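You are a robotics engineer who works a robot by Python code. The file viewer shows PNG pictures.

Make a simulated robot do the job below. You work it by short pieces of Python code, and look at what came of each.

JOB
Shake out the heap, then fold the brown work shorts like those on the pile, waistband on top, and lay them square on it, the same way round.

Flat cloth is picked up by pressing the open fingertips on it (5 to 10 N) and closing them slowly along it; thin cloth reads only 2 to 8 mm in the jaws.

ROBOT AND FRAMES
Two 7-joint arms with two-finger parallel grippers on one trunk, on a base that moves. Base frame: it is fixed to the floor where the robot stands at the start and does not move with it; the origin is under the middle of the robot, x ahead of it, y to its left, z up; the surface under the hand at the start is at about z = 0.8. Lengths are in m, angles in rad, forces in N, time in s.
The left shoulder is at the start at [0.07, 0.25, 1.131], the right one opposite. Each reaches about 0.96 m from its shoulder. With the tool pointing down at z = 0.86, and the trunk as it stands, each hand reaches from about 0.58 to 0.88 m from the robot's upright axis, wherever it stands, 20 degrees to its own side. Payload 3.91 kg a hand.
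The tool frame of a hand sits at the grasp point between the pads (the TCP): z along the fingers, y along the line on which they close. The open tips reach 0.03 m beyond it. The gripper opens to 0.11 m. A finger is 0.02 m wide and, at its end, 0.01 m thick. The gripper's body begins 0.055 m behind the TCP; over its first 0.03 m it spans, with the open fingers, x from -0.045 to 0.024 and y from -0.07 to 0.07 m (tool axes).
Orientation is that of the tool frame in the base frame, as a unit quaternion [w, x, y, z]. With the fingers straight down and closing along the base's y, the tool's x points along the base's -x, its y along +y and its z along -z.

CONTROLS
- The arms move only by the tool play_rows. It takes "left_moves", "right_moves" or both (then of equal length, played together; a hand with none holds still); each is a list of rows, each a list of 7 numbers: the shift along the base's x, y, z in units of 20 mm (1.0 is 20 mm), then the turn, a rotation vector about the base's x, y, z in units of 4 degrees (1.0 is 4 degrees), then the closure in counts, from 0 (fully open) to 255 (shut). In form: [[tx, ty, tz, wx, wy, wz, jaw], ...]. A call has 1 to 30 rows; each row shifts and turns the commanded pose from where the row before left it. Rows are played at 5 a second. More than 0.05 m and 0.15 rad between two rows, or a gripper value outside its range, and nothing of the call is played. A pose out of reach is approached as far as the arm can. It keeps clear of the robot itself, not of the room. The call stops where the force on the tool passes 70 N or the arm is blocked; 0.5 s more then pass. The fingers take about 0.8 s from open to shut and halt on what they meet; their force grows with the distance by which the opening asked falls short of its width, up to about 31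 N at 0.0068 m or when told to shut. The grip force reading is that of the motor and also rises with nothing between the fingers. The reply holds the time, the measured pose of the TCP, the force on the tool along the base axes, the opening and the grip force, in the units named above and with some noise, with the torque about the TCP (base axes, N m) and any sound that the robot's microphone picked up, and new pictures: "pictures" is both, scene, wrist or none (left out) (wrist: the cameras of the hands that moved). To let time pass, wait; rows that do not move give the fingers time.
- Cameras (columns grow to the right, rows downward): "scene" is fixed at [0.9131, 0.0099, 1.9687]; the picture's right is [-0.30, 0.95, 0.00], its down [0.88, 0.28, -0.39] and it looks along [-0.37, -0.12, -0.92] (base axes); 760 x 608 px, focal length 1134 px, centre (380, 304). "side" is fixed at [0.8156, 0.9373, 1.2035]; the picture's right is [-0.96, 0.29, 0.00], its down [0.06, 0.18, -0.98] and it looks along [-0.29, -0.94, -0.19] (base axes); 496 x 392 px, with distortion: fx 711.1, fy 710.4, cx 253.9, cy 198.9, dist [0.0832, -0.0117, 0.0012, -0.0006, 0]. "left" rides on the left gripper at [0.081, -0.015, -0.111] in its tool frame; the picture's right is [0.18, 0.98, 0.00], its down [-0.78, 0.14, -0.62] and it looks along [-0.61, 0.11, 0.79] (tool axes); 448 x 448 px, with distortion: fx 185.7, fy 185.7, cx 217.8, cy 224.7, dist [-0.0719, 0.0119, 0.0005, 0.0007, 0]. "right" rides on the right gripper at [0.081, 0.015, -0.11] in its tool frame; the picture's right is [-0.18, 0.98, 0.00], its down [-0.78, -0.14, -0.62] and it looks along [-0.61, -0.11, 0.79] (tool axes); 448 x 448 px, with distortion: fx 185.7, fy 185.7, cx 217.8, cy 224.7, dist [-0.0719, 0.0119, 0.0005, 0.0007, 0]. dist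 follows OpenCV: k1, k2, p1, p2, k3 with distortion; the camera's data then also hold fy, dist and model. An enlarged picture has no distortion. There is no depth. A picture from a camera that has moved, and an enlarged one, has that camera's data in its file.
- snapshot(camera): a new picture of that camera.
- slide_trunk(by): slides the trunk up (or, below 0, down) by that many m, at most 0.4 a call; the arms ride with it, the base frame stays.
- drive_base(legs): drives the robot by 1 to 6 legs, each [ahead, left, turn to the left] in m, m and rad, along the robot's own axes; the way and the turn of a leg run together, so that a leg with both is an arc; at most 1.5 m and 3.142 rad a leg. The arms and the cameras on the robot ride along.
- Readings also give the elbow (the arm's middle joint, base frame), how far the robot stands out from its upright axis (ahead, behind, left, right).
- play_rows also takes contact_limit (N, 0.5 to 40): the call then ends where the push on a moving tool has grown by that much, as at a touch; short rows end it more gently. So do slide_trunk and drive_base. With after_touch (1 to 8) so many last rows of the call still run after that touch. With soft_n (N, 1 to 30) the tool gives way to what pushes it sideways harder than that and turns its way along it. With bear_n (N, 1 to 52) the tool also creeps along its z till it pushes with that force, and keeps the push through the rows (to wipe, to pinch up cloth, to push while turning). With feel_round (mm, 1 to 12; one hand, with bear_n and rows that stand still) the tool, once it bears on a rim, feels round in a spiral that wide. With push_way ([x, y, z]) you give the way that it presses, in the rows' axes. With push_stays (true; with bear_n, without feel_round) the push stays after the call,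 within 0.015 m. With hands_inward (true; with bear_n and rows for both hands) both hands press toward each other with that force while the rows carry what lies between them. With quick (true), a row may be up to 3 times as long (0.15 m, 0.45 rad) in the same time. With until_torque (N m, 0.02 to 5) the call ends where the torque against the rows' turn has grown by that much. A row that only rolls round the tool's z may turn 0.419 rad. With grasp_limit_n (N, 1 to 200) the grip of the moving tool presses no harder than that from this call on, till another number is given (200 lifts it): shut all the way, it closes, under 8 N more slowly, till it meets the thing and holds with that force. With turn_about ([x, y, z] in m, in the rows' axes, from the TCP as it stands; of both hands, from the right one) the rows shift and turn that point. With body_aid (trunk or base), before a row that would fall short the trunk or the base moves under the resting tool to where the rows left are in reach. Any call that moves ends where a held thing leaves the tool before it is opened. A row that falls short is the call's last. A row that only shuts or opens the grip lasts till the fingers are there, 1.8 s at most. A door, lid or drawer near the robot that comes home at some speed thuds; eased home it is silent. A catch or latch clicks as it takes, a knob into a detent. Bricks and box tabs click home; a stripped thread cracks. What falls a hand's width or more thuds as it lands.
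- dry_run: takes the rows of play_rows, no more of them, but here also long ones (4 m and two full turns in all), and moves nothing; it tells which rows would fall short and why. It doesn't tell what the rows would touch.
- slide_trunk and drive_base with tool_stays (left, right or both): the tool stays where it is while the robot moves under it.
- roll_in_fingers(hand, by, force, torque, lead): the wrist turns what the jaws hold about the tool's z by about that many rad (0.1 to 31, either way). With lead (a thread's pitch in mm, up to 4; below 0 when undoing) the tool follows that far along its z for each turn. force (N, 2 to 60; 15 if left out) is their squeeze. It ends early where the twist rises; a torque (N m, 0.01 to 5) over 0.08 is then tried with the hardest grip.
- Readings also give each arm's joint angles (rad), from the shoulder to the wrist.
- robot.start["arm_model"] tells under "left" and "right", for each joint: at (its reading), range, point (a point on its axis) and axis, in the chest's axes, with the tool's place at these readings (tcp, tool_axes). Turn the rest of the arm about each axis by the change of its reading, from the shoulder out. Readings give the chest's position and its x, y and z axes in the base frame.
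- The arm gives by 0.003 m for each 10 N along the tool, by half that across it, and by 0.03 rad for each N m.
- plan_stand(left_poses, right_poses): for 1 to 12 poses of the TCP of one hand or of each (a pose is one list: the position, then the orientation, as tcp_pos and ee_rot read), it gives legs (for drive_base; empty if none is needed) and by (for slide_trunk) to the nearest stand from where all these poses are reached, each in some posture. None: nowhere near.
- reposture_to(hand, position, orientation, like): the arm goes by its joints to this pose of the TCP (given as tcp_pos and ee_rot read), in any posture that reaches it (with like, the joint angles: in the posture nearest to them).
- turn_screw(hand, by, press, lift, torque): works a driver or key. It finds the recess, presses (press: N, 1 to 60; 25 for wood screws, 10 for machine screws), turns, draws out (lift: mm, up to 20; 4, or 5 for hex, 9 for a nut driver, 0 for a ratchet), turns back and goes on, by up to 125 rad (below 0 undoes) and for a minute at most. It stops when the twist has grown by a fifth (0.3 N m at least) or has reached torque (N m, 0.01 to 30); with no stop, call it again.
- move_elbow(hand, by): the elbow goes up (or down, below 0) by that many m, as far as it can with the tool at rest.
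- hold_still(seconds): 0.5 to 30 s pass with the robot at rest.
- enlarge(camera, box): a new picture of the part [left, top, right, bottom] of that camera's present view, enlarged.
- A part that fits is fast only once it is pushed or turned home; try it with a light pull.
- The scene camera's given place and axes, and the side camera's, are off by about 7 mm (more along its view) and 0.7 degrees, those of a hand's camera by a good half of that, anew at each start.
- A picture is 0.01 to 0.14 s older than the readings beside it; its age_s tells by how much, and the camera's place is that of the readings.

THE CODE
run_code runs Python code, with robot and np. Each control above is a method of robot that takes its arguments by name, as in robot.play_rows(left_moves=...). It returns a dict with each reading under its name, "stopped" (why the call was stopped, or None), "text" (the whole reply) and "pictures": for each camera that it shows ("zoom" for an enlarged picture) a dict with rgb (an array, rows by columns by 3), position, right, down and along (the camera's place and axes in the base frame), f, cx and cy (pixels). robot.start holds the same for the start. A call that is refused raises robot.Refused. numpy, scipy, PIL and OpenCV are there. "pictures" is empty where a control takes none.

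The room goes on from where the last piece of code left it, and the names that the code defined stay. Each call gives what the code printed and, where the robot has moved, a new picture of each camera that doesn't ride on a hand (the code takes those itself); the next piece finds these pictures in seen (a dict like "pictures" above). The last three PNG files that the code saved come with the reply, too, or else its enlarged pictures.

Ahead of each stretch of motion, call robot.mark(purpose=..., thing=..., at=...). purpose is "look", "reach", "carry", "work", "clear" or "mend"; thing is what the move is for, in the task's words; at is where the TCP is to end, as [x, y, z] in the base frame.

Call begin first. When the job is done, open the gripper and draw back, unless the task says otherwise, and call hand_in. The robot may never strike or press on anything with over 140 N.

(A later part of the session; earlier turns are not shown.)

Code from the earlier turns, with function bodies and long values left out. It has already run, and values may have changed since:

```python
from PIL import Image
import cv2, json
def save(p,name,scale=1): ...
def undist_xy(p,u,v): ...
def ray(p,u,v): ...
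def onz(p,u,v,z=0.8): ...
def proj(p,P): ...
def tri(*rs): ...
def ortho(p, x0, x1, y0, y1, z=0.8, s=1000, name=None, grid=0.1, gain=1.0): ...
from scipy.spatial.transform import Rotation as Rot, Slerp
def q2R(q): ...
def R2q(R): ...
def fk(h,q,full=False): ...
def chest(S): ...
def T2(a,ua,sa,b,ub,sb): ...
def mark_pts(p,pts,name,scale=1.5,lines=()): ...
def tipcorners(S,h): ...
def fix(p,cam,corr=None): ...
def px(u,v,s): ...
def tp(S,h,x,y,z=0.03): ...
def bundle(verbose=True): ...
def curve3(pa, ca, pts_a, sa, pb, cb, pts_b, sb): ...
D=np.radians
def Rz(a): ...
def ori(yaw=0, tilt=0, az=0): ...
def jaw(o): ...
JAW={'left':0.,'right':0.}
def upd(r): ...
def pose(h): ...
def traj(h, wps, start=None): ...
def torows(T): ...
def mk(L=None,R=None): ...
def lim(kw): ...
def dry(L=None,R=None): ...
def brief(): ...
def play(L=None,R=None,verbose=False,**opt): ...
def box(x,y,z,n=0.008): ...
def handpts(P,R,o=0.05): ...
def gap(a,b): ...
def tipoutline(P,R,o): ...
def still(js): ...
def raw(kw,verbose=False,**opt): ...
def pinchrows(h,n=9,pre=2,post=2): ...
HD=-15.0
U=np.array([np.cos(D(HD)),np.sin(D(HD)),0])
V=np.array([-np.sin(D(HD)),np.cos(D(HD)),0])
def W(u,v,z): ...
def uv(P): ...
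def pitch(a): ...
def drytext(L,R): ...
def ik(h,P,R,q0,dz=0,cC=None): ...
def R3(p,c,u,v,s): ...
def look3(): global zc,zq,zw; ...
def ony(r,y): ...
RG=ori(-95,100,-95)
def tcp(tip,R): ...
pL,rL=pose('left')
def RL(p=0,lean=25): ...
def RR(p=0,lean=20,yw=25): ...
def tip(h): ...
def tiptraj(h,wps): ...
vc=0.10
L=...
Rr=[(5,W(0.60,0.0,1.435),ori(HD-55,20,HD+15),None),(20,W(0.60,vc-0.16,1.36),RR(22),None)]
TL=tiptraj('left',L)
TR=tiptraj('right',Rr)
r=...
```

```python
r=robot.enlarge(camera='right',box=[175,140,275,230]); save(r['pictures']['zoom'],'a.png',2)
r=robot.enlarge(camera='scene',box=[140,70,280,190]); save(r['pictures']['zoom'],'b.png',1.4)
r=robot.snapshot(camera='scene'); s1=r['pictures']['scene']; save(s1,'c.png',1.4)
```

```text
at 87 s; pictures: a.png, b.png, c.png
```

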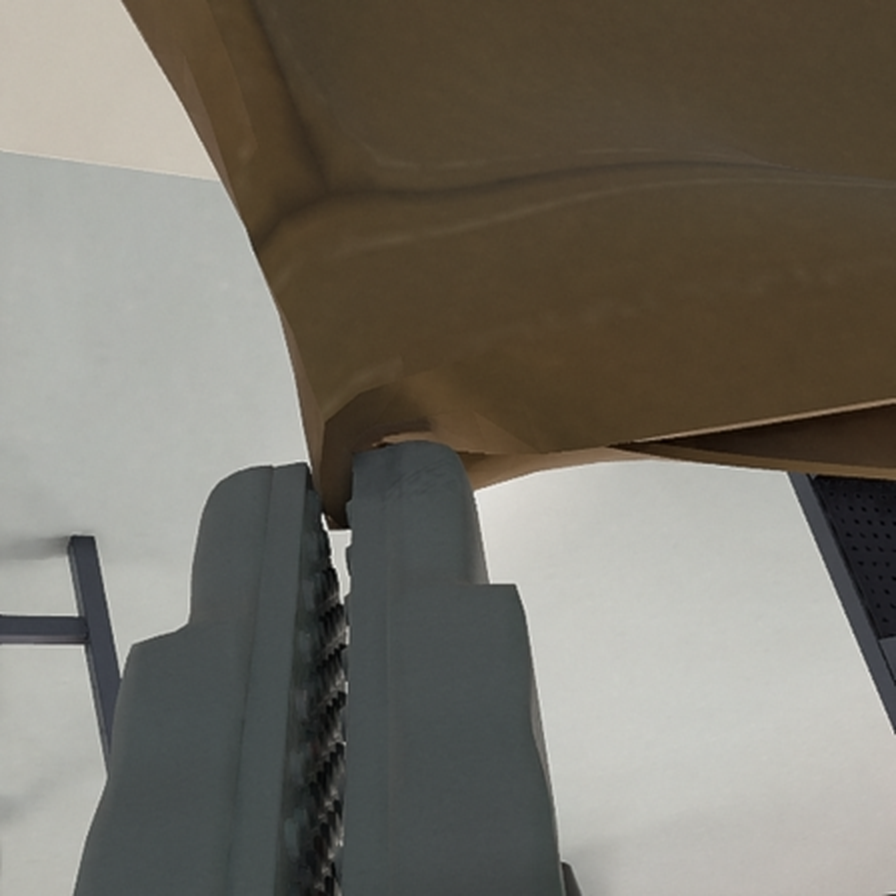

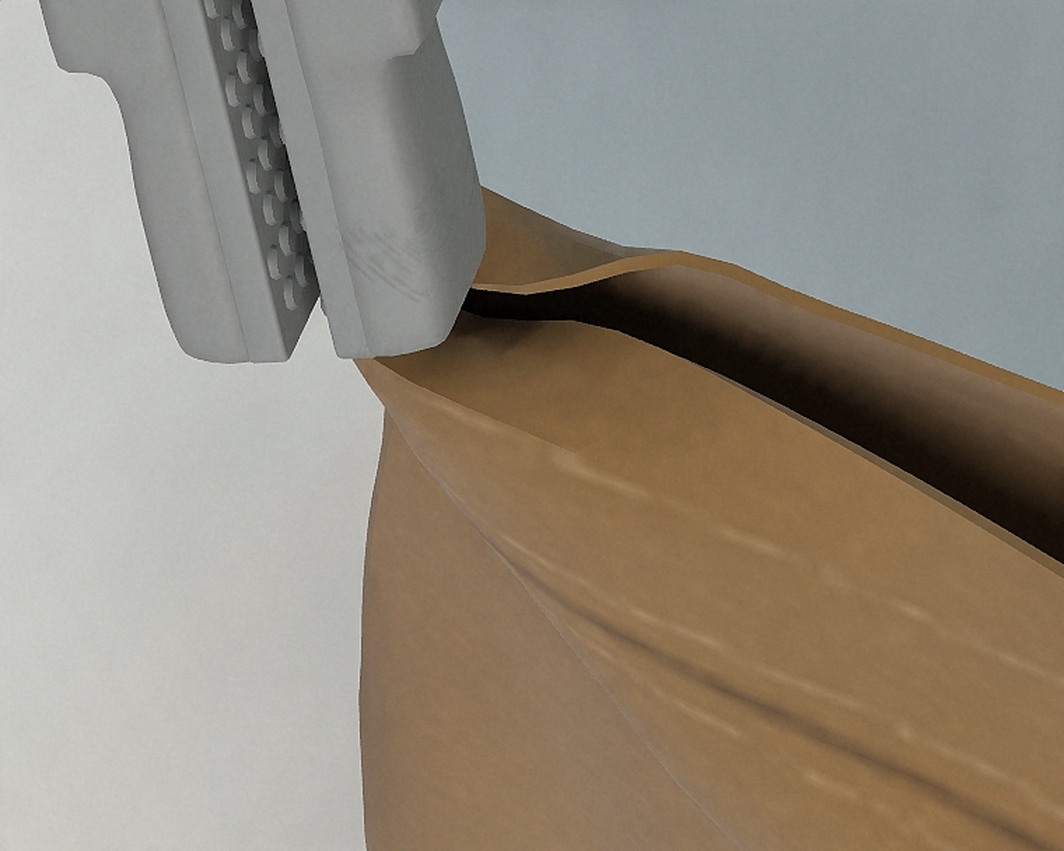

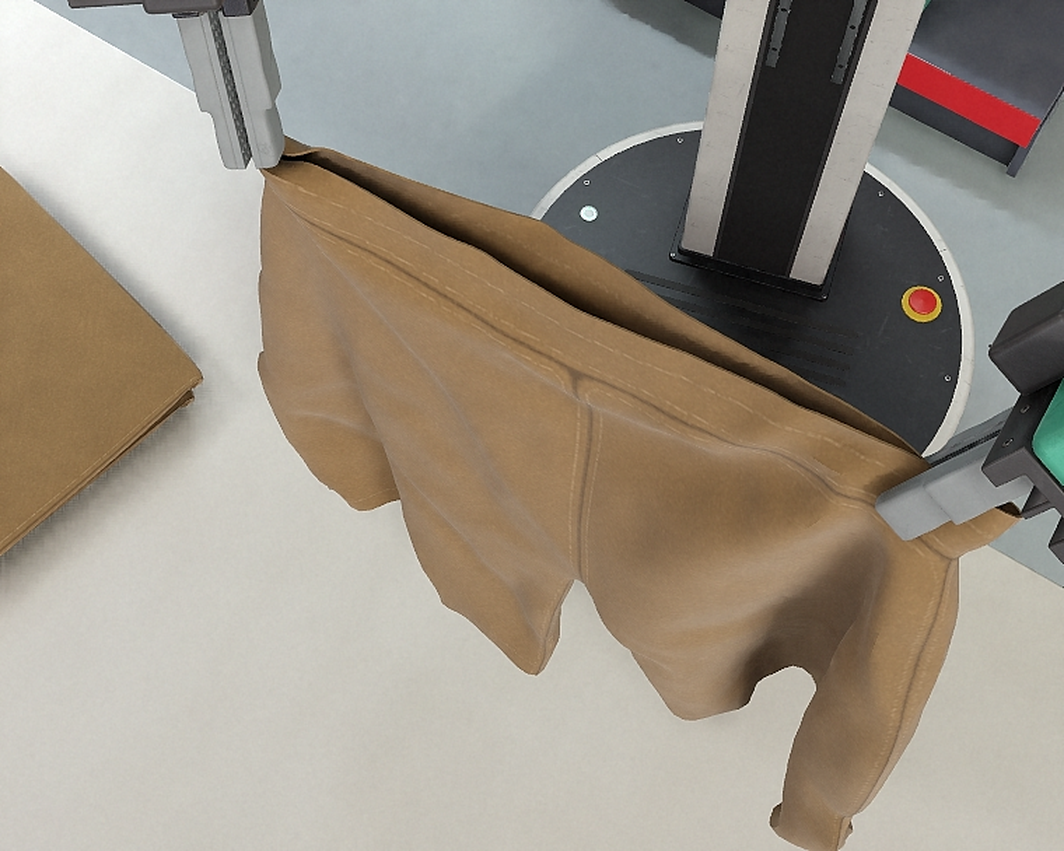

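```python
def simchain(path,Lc=0.49,N=16,damp=0.6,mu=0.5,T=None,tau=0.075,show=None):
    dt=0.002; n=len(path); T=T or n*0.2+1.0
    ts=np.arange(n)*0.2; path=np.array(path,float)
    x=np.stack([np.full(N+1,path[0,0]),path[0,1]-np.linspace(0,Lc,N+1)],1); v=np.zeros_like(x); l=Lc/N
    a=path[0].copy(); b=path[0].copy(); out=[]; w=np.ones(N+1); w[0]=0; fmax=0
    for k in range(int(T/dt)):
        t=k*dt; tg=np.array([np.interp(t-0.1,ts,path[:,i]) for i in(0,1)])
        a+=(tg-a)*dt/tau; b+=(a-b)*dt/tau
        v[:,1]-=9.81*dt; v*=1-damp*dt; p=x+v*dt; p[0]=b; pen=np.zeros(N+1)
        for it in range(12):
            for s in(0,1):
                i=np.arange(s,N,2); d=p[i+1]-p[i]; ln=np.linalg.norm(d,axis=1,keepdims=True); c=d/ln*(ln-l)/(w[i]+w[i+1])[:,None]
                p[i]+=c*w[i,None]; p[i+1]-=c*w[i+1,None]
            lap=(p[:-2]+p[2:])/2-p[1:-1]; p[1:-1]+=lap*0.002; p[2:]-=lap*0.001; p[1:-2]-=lap[1:]*0.001
            on=(p[:,1]<0.803)&(p[:,0]<1.03)&(p[:,0]>0.355)&(x[:,1]>0.79); pen[on]+=0.803-p[on,1]; p[on,1]=0.803
        dx=p[:,0]-x[:,0]; p[:,0]-=np.sign(dx)*np.minimum(np.abs(dx),mu*pen)*w
        vn=(p-x)/dt; fmax=max(fmax,np.linalg.norm(((vn-v)/dt)[1:].mean(0))/9.81) if t>0.1 else 0; v=vn; x=p
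        if k%50==0: out.append(x.copy())
    return out,fmax
def drawchain(outs,name):
    im=np.full((520,520*len(outs),3),255,'uint8')
    for j,out in enumerate(outs):
        f=lambda q:np.stack([(q[:,0]-0.15)*450+520*j,(1.55-q[:,1])*600],1).astype('int32')
        cv2.polylines(im,[f(np.array([[0.355,0.8],[1.03,0.8]]))],False,(0,0,0),2)
        for i,x in enumerate(out):
            c=i/len(out); cv2.polylines(im,[f(x)],False,(int(255*c),60,int(255*(1-c))),1,cv2.LINE_AA)
    Image.fromarray(im).save(name)
p1=[(0.60,1.36),(0.55,1.36),(0.49,1.36),(0.47,1.36),(0.54,1.36),(0.67,1.36),(0.79,1.35),(0.83,1.29),(0.80,1.16),(0.74,1.04),(0.67,0.95),(0.60,0.89),(0.54,0.86),(0.49,0.84),(0.45,0.83),(0.42,0.825)]
p2=[(0.60,1.36),(0.68,1.36),(0.78,1.35),(0.84,1.32),(0.84,1.22),(0.80,1.10),(0.74,1.0),(0.67,0.93),(0.60,0.88),(0.54,0.855),(0.49,0.84),(0.45,0.83),(0.42,0.825)]
p3=[(0.60,1.36),(0.53,1.36),(0.48,1.36),(0.52,1.35),(0.65,1.35),(0.79,1.34),(0.82,1.24),(0.77,1.10),(0.70,0.98),(0.63,0.90),(0.56,0.86),(0.50,0.84),(0.45,0.83),(0.42,0.825)]
outs=[]
for p in(p1,p2,p3):
    o,f=simchain(p); outs.append(o); print(f,o[-1][-1],o[-1][0])
drawchain(outs,'a.png')
```

```text
34.94280501240611 [0.304 0.77 ] [0.42  0.825]
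5.242242391777607 [0.724 0.803] [0.42  0.825]
7.656112166196426 [0.724 0.803] [0.42  0.825]
at 87 s; pictures: a.png
```

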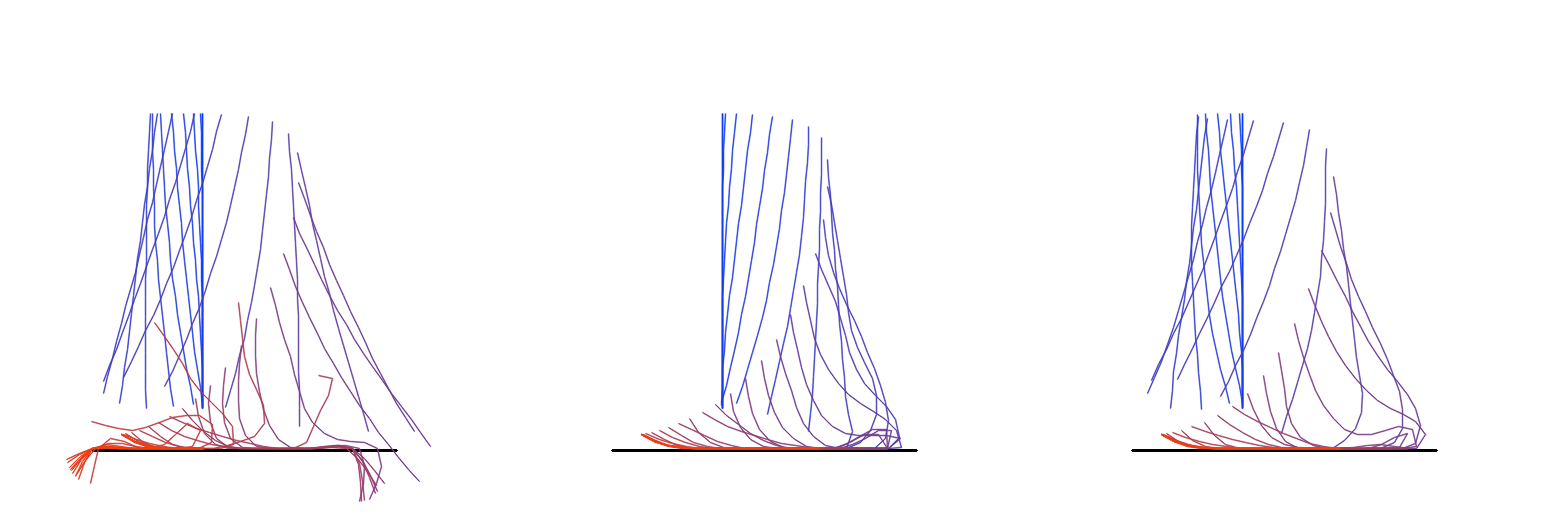

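```python
tail=[(0.68,1.10),(0.61,1.0),(0.55,0.92),(0.50,0.865),(0.46,0.835),(0.43,0.825),(0.41,0.822)]
p1=[(0.60,1.36),(0.68,1.36),(0.79,1.36),(0.85,1.35),(0.84,1.31),(0.76,1.21)]+tail
p2=[(0.60,1.36),(0.53,1.36),(0.49,1.36),(0.54,1.36),(0.67,1.36),(0.80,1.36),(0.83,1.33),(0.76,1.22)]+tail
p3=[(0.60,1.36),(0.72,1.36),(0.84,1.36),(0.85,1.33),(0.77,1.22)]+tail
outs=[]
for p in(p1,p2,p3):
    o,f=simchain(p); outs.append(o); print(f,o[-1][-1],o[-1][0])
drawchain(outs,'a.png')
def both(u,z,p,w=0.335,vc=0.10): return (W(u,vc+w/2,z),RL(p,8)),(W(u,vc-w/2,z),RR(p,15,25))
def pathrows(path,ps,w=0.335,vc=0.10):
    L=[];R=[]
    for i,((u,z),p) in enumerate(zip(path,ps)):
        a,b=both(u,z,p,w,vc); L.append((i+1,a[0],a[1],None)); R.append((i+1,b[0],b[1],None))
    return tiptraj('left',L),tiptraj('right',R)
TL,TR=pathrows(p3[1:],[32,42,45,42,38,34,30,26,22,20,20])
dry(TL,TR);
```

```text
4.593819419896086 [0.816 0.803] [0.41  0.822]
19.311393068759326 [0.408 0.803] [0.41  0.822]
19.743843469152562 [0.469 0.803] [0.41  0.822]
{'left_moves': (11, np.float64(0.148), np.float64(0.346)), 'right_moves': (11, np.float64(0.148), np.float64(0.202))}
every row is in reach
at 87 s; pictures: scene, side, a.png
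```

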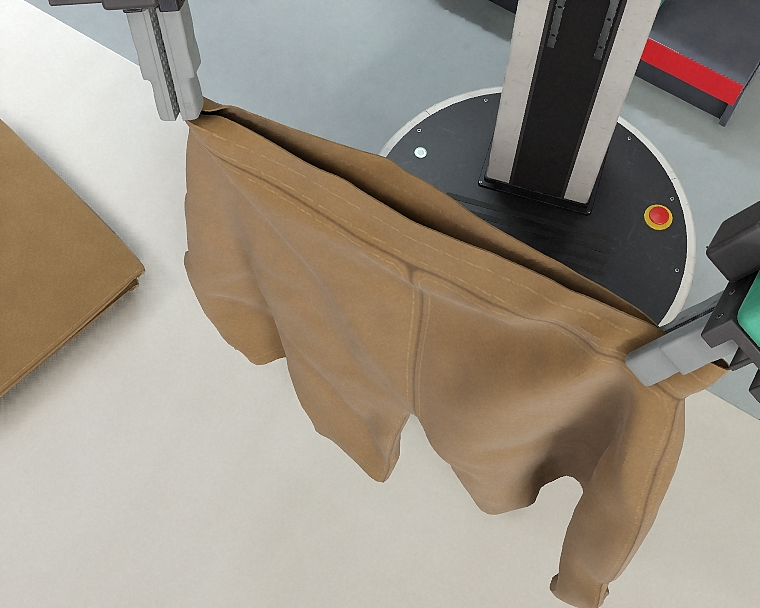

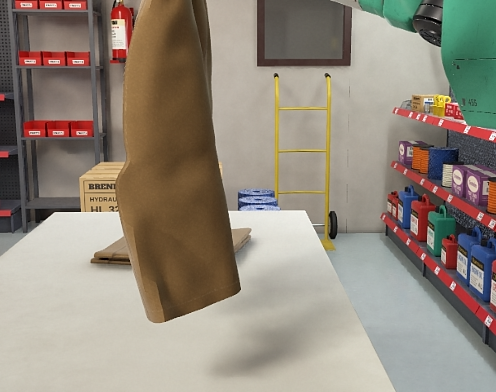

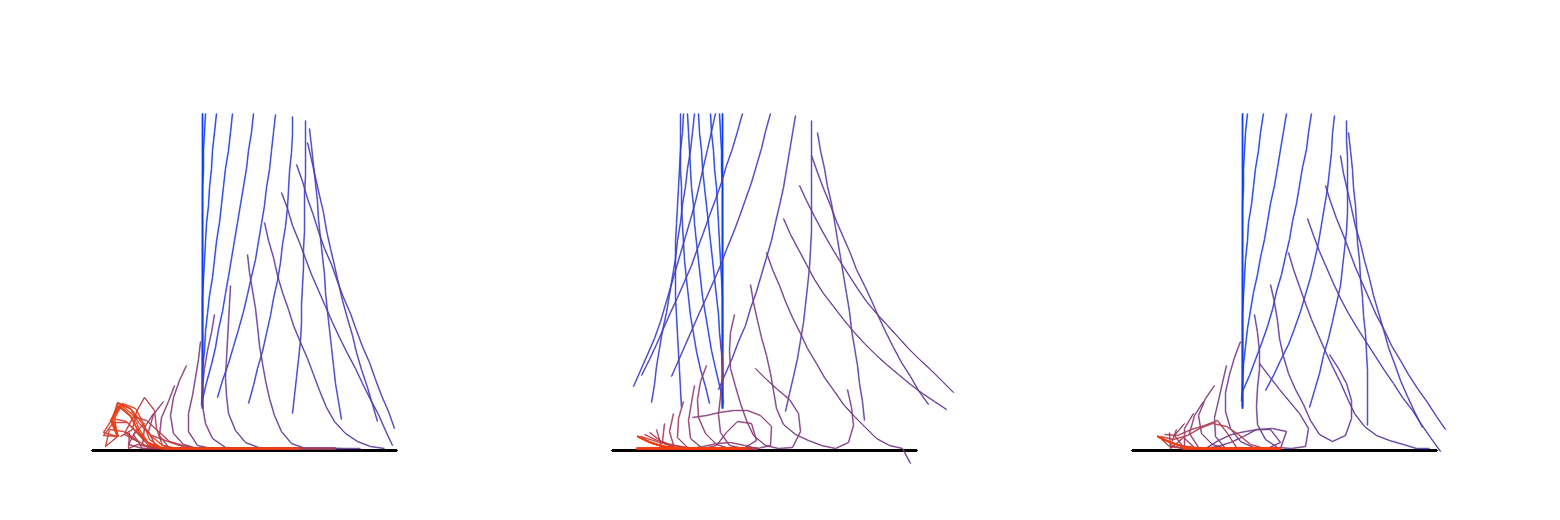

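```python
path=[(0.59,1.365),(0.58,1.37),(0.58,1.37),(0.63,1.45),(0.58,1.37),(0.63,1.45),(0.58,1.37),(0.63,1.45),(0.58,1.37),(0.58,1.365),(0.58,1.36)]
L=[];Rr=[]
for i,(u,z) in enumerate(path):
    k=min(1,(i+1)/3); w=0.32+0.013*k
    L.append((i+1,W(u,0.10+w/2,z),RL(25,25-17*k),None)); Rr.append((i+1,W(u,0.10-w/2,z),RR(25,20-5*k,25),None))
TL,TR=tiptraj('left',L),tiptraj('right',Rr)
r=dry(TL,TR)
if 'every row is in reach' in r['text']:
    robot.mark(purpose='work',thing='shake out the shorts',at=[float(v) for v in TL[0][-1]])
    r=play(TL,TR,quick=True)
    save(robot.snapshot(camera='left')['pictures']['left'],'a.png',2); save(robot.snapshot(camera='right')['pictures']['right'],'b.png',2)
```

```text
{'left_moves': (11, np.float64(0.0943), np.float64(0.114)), 'right_moves': (11, np.float64(0.0943), np.float64(0.067))}
every row is in reach
t 89.4 stopped None
left [0.6198, 0.1147, 1.3869] z [ 0.363 -0.245 -0.899] F [-0.6, -2.1, -1.4] open 0.0037 grip 10.0 q [ 1.86  0.6  -1.26  1.67  1.63 -1.61 -0.76]
right [0.5301, -0.2182, 1.386] z [ 0.461  0.146 -0.876] F [-0.4, 1.4, -0.7] open 0.003 grip 13.7 q [ 2.16  0.94 -1.55  2.01 -1.4   1.51 -2.26]
at 91 s; pictures: scene, side, a.png, b.png
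```

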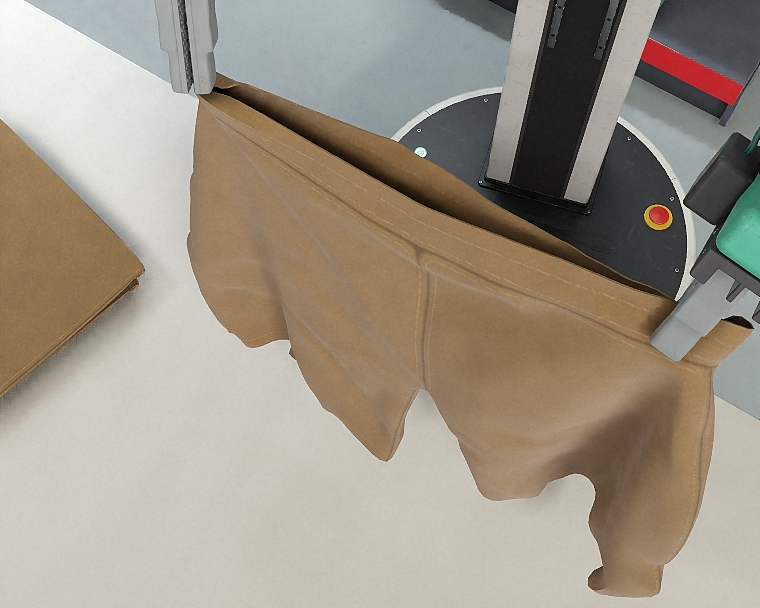

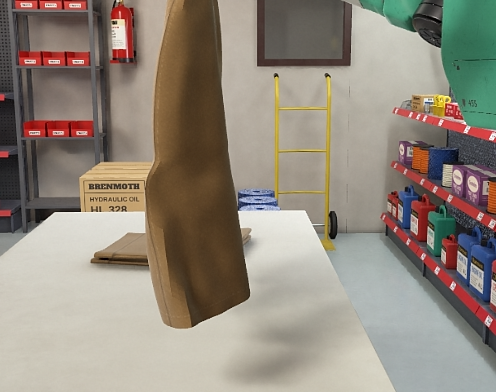

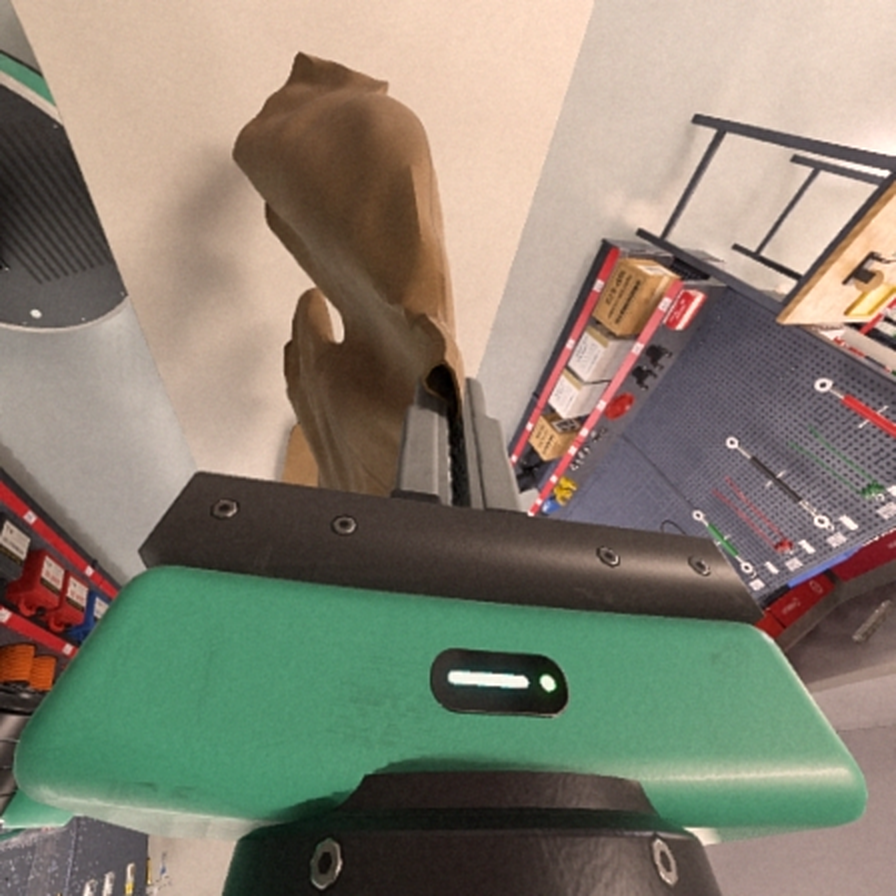

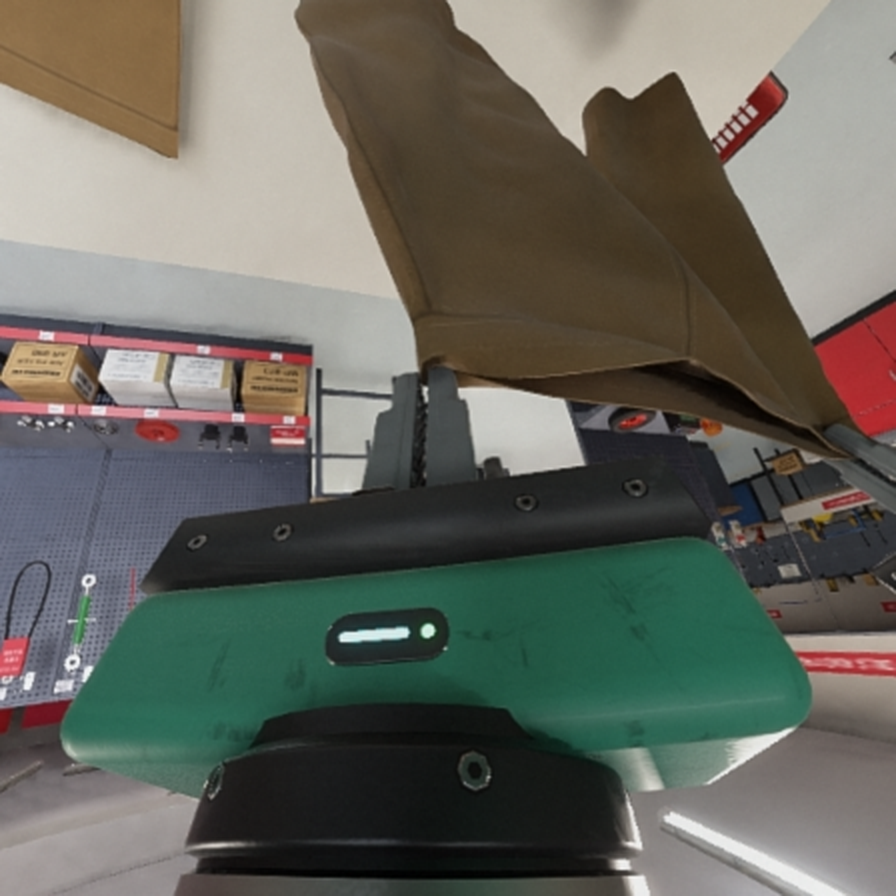

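```python
path=[(0.58,1.36),(0.66,1.36),(0.78,1.36),(0.86,1.35),(0.86,1.30),(0.81,1.22),(0.77,1.155),(0.73,1.095),(0.69,1.04),(0.65,0.99),(0.61,0.945),(0.57,0.905),(0.53,0.875),(0.495,0.85),(0.465,0.835),(0.44,0.825),(0.42,0.818),(0.41,0.815)]
outs=[]
for dm,mu in((0.6,0.5),(1.5,0.5),(0.3,0.8)):
    o,f=simchain(path,damp=dm,mu=mu); outs.append(o); print(f,o[-1][-1],o[-1][0])
drawchain(outs,'a.png')
ps=[33,43,48,48,46,44,42,40,40,40,40,40,40,40,40,40,40]
L=[];Rr=[]
for i,((u,z),p) in enumerate(zip(path[1:],ps)):
    a=D(np.interp(i,[0,4,14],[0,20,85])); off=0.022*min(1,(i+1)/4)*np.array([np.sin(a),0,-np.cos(a)])
    w=0.333 if i<12 else 0.330
    L.append((i+1,W(u+off[0],0.10+w/2,z+off[2]),RL(p,8),None)); Rr.append((i+1,W(u,0.10-w/2,z),RR(p,15,25),None))
TL,TR=tiptraj('left',L),tiptraj('right',Rr)
r=dry(TL,TR)
print(handpts(TL[0][-1],TL[1][-1],0.03)[:,2].min(),handpts(TR[0][-1],TR[1][-1],0.03)[:,2].min())
hp=handpts(TR[0][-1],TR[1][-1],0.03); print(hp[hp@U>0.35][:,2].min())
```

```text
19.522165063627792 [0.535 0.803] [0.41  0.815]
3.083209540439657 [0.899 0.803] [0.41  0.815]
20.437380538170014 [0.546 0.803] [0.41  0.815]
{'left_moves': (17, np.float64(0.1172), np.float64(0.175)), 'right_moves': (17, np.float64(0.1161), np.float64(0.175))}
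right hand would fall short: row 11, 12, 13, 14, 15, 16, 17 (row 11: joint 5 at its end (1 is at the shoulder); short by 0.016 m and 0.0 rad; another posture of the arm reaches the last pose; with body_aid the robot looks for a place from which the rows are in reach)
0.7927328175627344 0.8055775651057676
0.8055775651057676
at 94 s; pictures: scene, side, a.png
```

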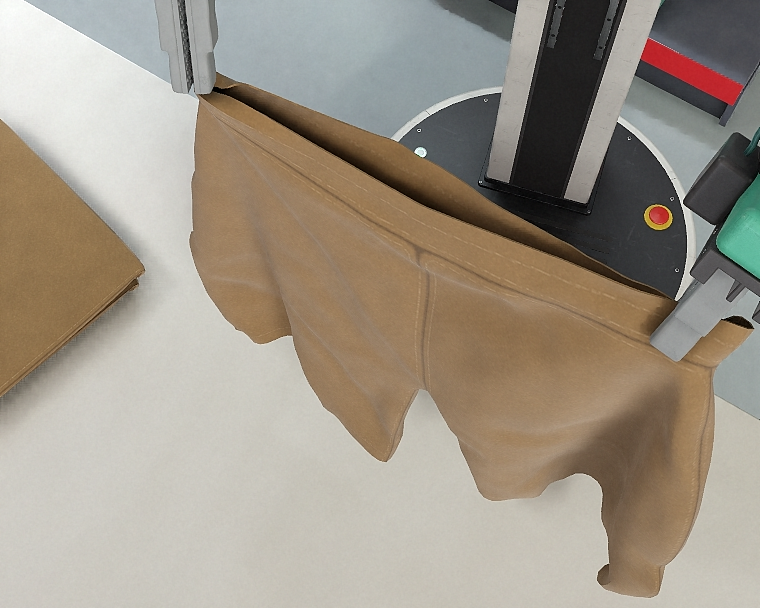

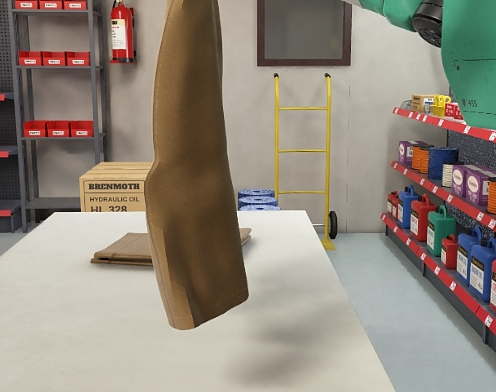

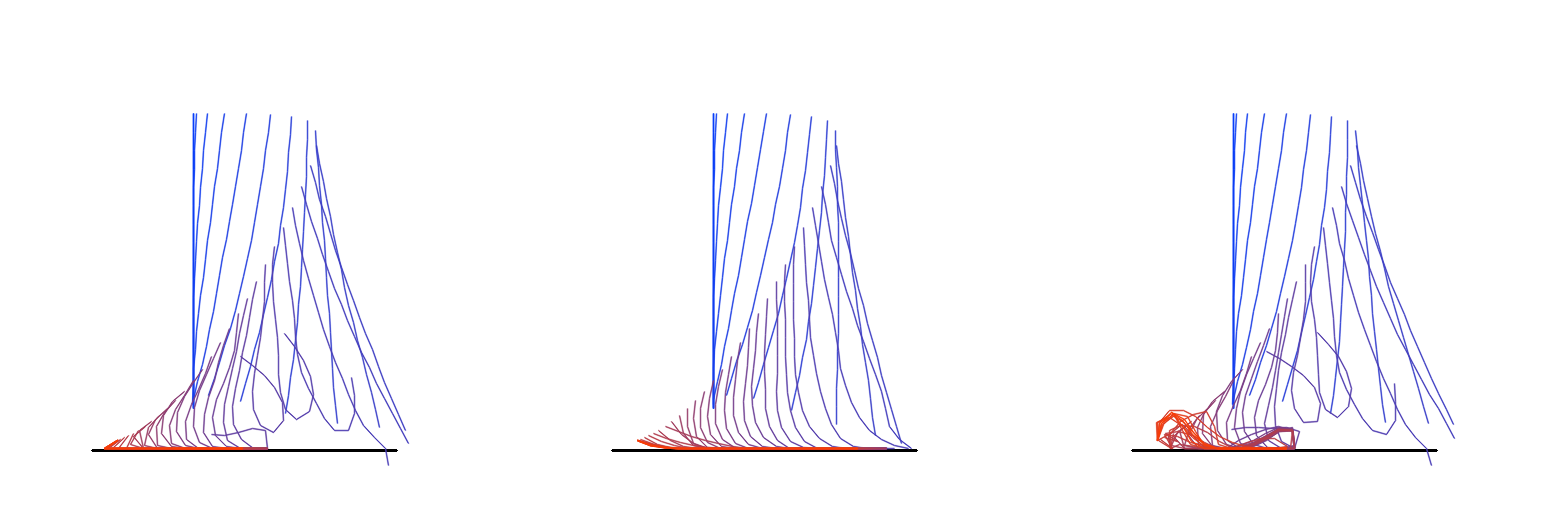

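```python
path=[(0.58,1.36),(0.66,1.36),(0.76,1.36),(0.83,1.35),(0.835,1.30),(0.79,1.22),(0.75,1.155),(0.71,1.095),(0.67,1.04),(0.635,0.99),(0.60,0.945),(0.565,0.905),(0.53,0.875),(0.495,0.85),(0.465,0.835),(0.44,0.825),(0.425,0.82),(0.415,0.817)]
outs=[]
for dm,mu in((0.6,0.5),(1.5,0.5),(0.3,0.8)):
    o,f=simchain(path,damp=dm,mu=mu); outs.append(o); print(f,o[-1][-1],o[-1][0])
drawchain(outs,'c.png')
ps=[32,40,44,44,42,39,36,33,30,27,25,23,22,21,20,20,20]
L=[];Rr=[]
for i,((u,z),p) in enumerate(zip(path[1:],ps)):
    a=D(np.interp(i,[0,4,14],[0,20,90])); off=0.02*min(1,(i+1)/4)*np.array([np.sin(a),0,-np.cos(a)])
    w=0.333 if i<12 else 0.331
    L.append((i+1,W(u+off[0],0.10+w/2,z+off[2]),RL(p+max(0,i-8)*0.8,8),None)); Rr.append((i+1,W(u,0.10-w/2,z),RR(p,15,25),None))
TL,TR=tiptraj('left',L),tiptraj('right',Rr)
r=dry(TL,TR)
print(handpts(TL[0][-1],TL[1][-1],0.01)[:,2].min(),handpts(TR[0][-1],TR[1][-1],0.01)[:,2].min())
if 'every row is in reach' in r['text'] and all(o[-1][-1][0]>0.85 for o in outs[:2]):
    robot.mark(purpose='work',thing='lay the shorts out flat on the table',at=[float(v) for v in TL[0][-1]])
    r=play(TL,TR,quick=True)
    wl=robot.snapshot(camera='left')['pictures']['left']; wr=robot.snapshot(camera='right')['pictures']['right']; save(wl,'a.png',2); save(wr,'b.png',2)
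```

```text
2.9479089083628933 [0.904 0.803] [0.415 0.817]
4.3625544373521885 [0.904 0.803] [0.415 0.817]
2.77247282619531 [0.904 0.803] [0.415 0.817]
{'left_moves': (17, np.float64(0.0978), np.float64(0.14)), 'right_moves': (17, np.float64(0.0968), np.float64(0.14))}
every row is in reach
0.8068607065839122 0.8113548040129454
t 99.7 stopped None
left [0.4754, 0.1527, 0.8447] z [ 0.391 -0.25  -0.886] F [-0.3, -2.2, -0.1] open 0.0037 grip 9.8 q [ 0.95  0.84 -1.69  2.04  0.51 -0.95 -0.36]
right [0.3705, -0.1748, 0.8454] z [ 0.387  0.161 -0.908] F [0.4, 2.1, 0.5] open 0.003 grip 13.5 q [ 1.03  0.89 -1.98  2.27 -2.87  1.12 -1.58]
at 100 s; pictures: scene, side, c.png, a.png, b.png
```

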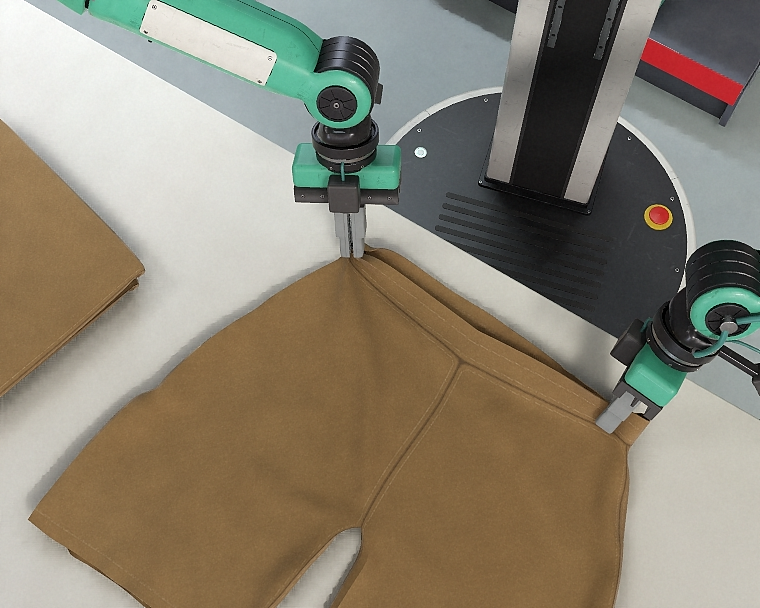

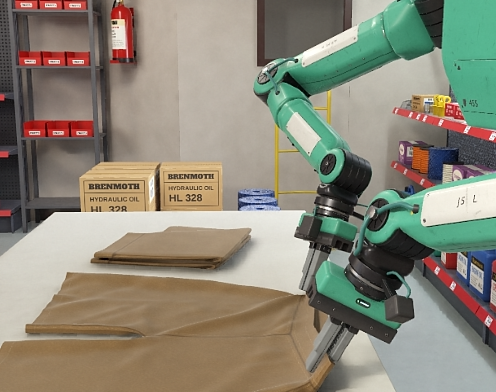

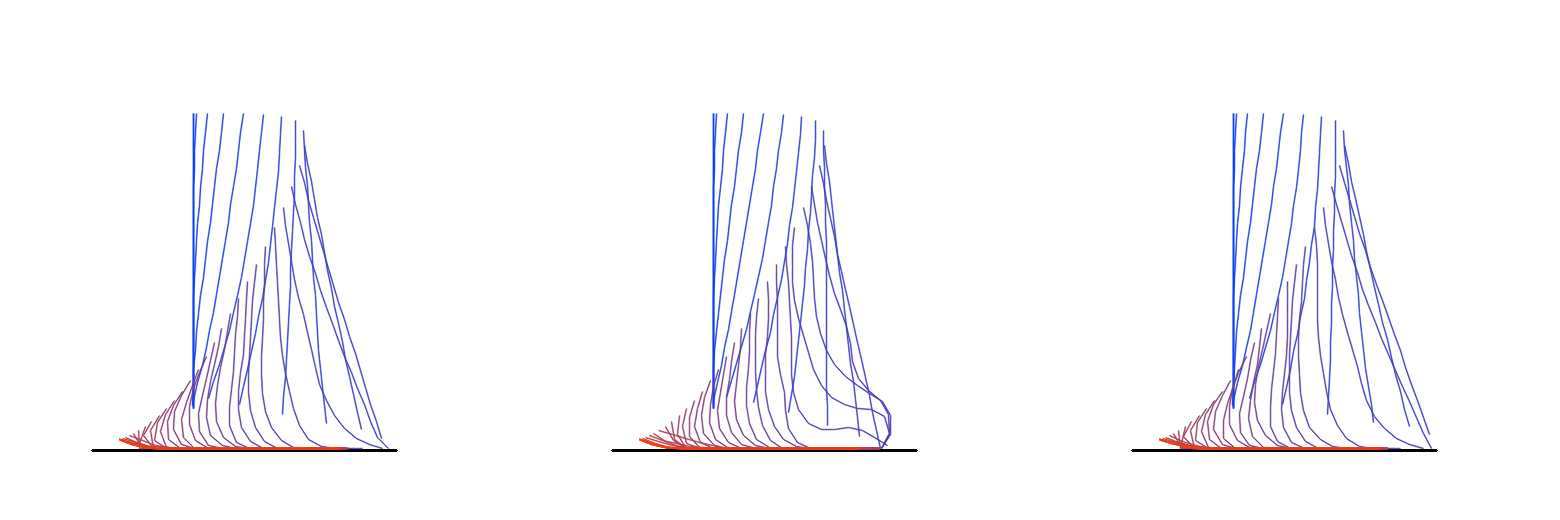

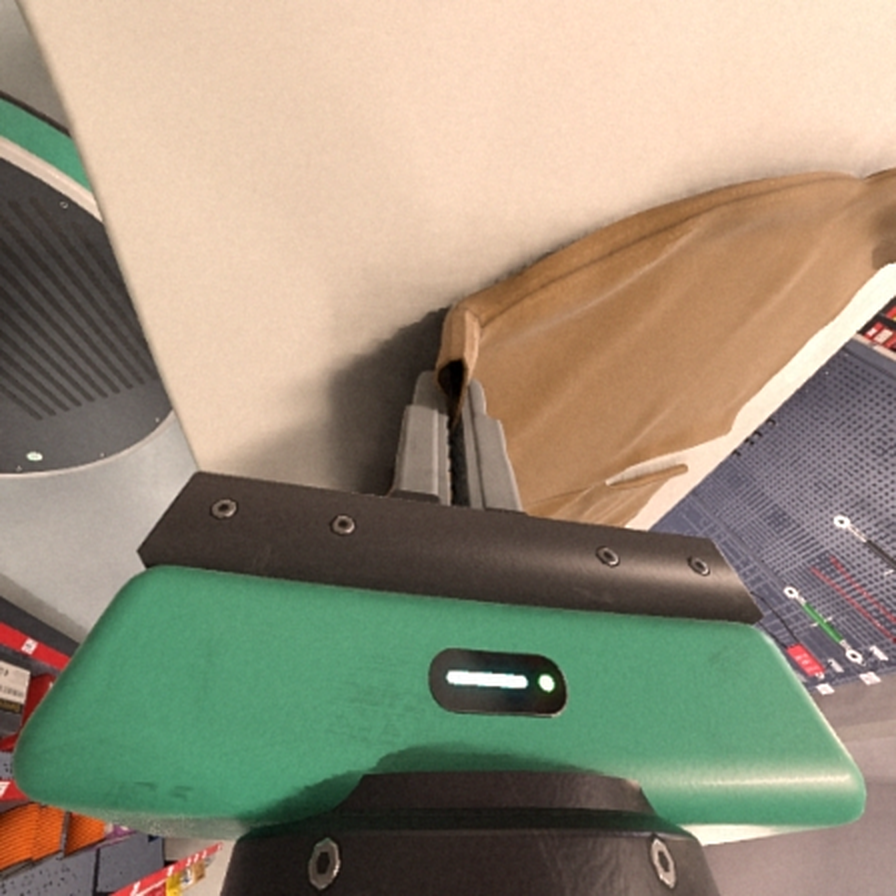

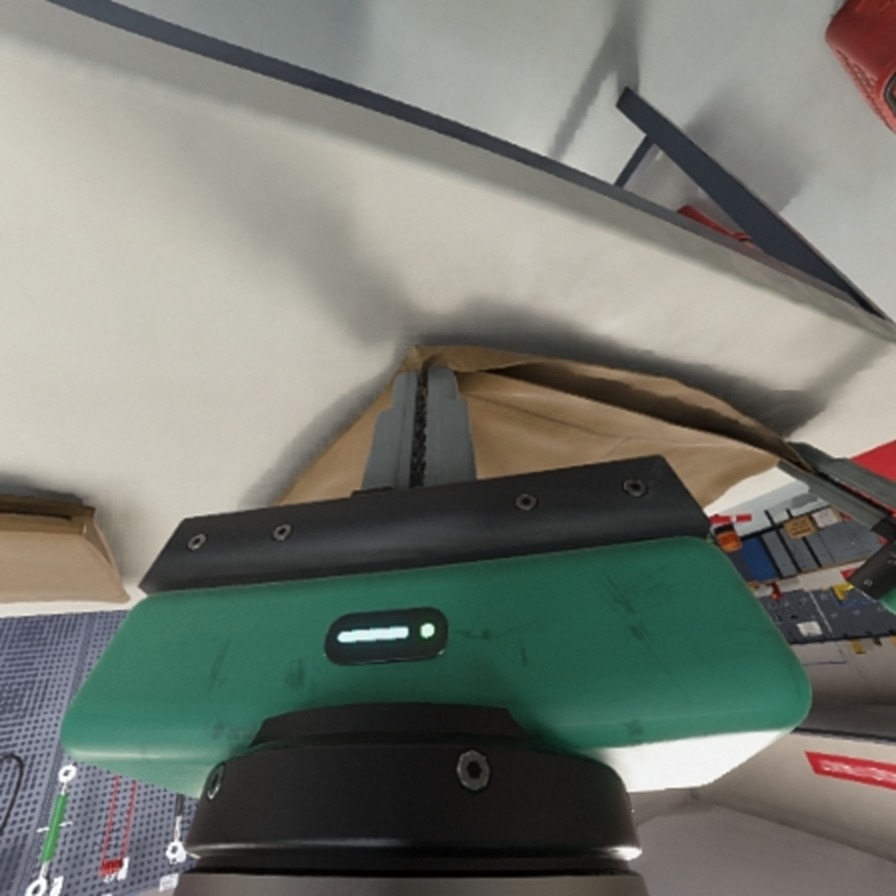

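```python
def orthoT(p,u0,u1,v0,v1,z=0.807,s=1000,name=None,grid=0.05,gain=1.0,marks=(),lines=()):
    us=np.arange(u1,u0,-1/s); vs=np.arange(v1,v0,-1/s); A,B=np.meshgrid(us,vs,indexing='ij')
    P=A[...,None]*U+B[...,None]*V+np.array([0,0,z])
    q=P-np.array(p['position']); cosang=(q@np.array(p['along']))/np.linalg.norm(q,axis=-1)
    m=np.nan_to_num(proj(p,P),nan=-10).astype('float32'); m[cosang<0.4]=-10
    im=cv2.remap(np.asarray(p['rgb']).astype('uint8'),m[...,0],m[...,1],cv2.INTER_CUBIC)
    im=np.clip(im.astype(float)*gain,0,255).astype('uint8').copy(); ov=im.copy()
    if grid:
        for x in np.arange(np.ceil(u0/grid)*grid,u1,grid):
            r=int(round((u1-x)*s)); cv2.line(ov,(0,r),(im.shape[1],r),(0,0,255),1)
            for t in(im,ov): cv2.putText(t,'%.2f'%x,(2,r-2),0,0.42,(255,0,0),1)
        for y in np.arange(np.ceil(v0/grid)*grid,v1,grid):
            c=int(round((v1-y)*s)); cv2.line(ov,(c,0),(c,im.shape[0]),(0,0,255),1)
            for t in(im,ov): cv2.putText(t,'%.2f'%y,(c+2,12),0,0.42,(255,0,0),1)
        im=cv2.addWeighted(im,0.8,ov,0.2,0)
    for a,b in marks: cv2.circle(im,(int(round((v1-b)*s)),int(round((u1-a)*s))),3,(255,0,0),-1)
    for Ln in lines: cv2.polylines(im,[np.array([[(v1-b)*s,(u1-a)*s] for a,b in Ln]).round().astype('int32')],False,(0,255,0),1,cv2.LINE_AA)
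    if name: Image.fromarray(im).save(name)
    return im
s2=robot.snapshot(camera='scene')['pictures']['scene']; d2=robot.snapshot(camera='side')['pictures']['side']
orthoT(fix(s2,'scene'),0.33,1.0,-0.35,0.52,s=1250,name='a.png')
orthoT(fix(wl,'left'),0.33,1.0,-0.35,0.52,s=1250,name='b.png')
r=robot.enlarge(camera='left',box=[330,50,448,190]); save(r['pictures']['zoom'],'c.png',2)
for nm,pt in(('R hem outer',(67,273)),('R hem inner',(26,329)),('L leg at img edge',(1,343))): print(nm,uv(onz(fix(d2,'side'),*pt,0.807)))
```

```text
R hem outer [ 0.857 -0.227  0.807]
R hem inner [0.852 0.07  0.807]
L leg at img edge [0.871 0.123 0.807]
at 100 s; pictures: a.png, b.png, c.png
```

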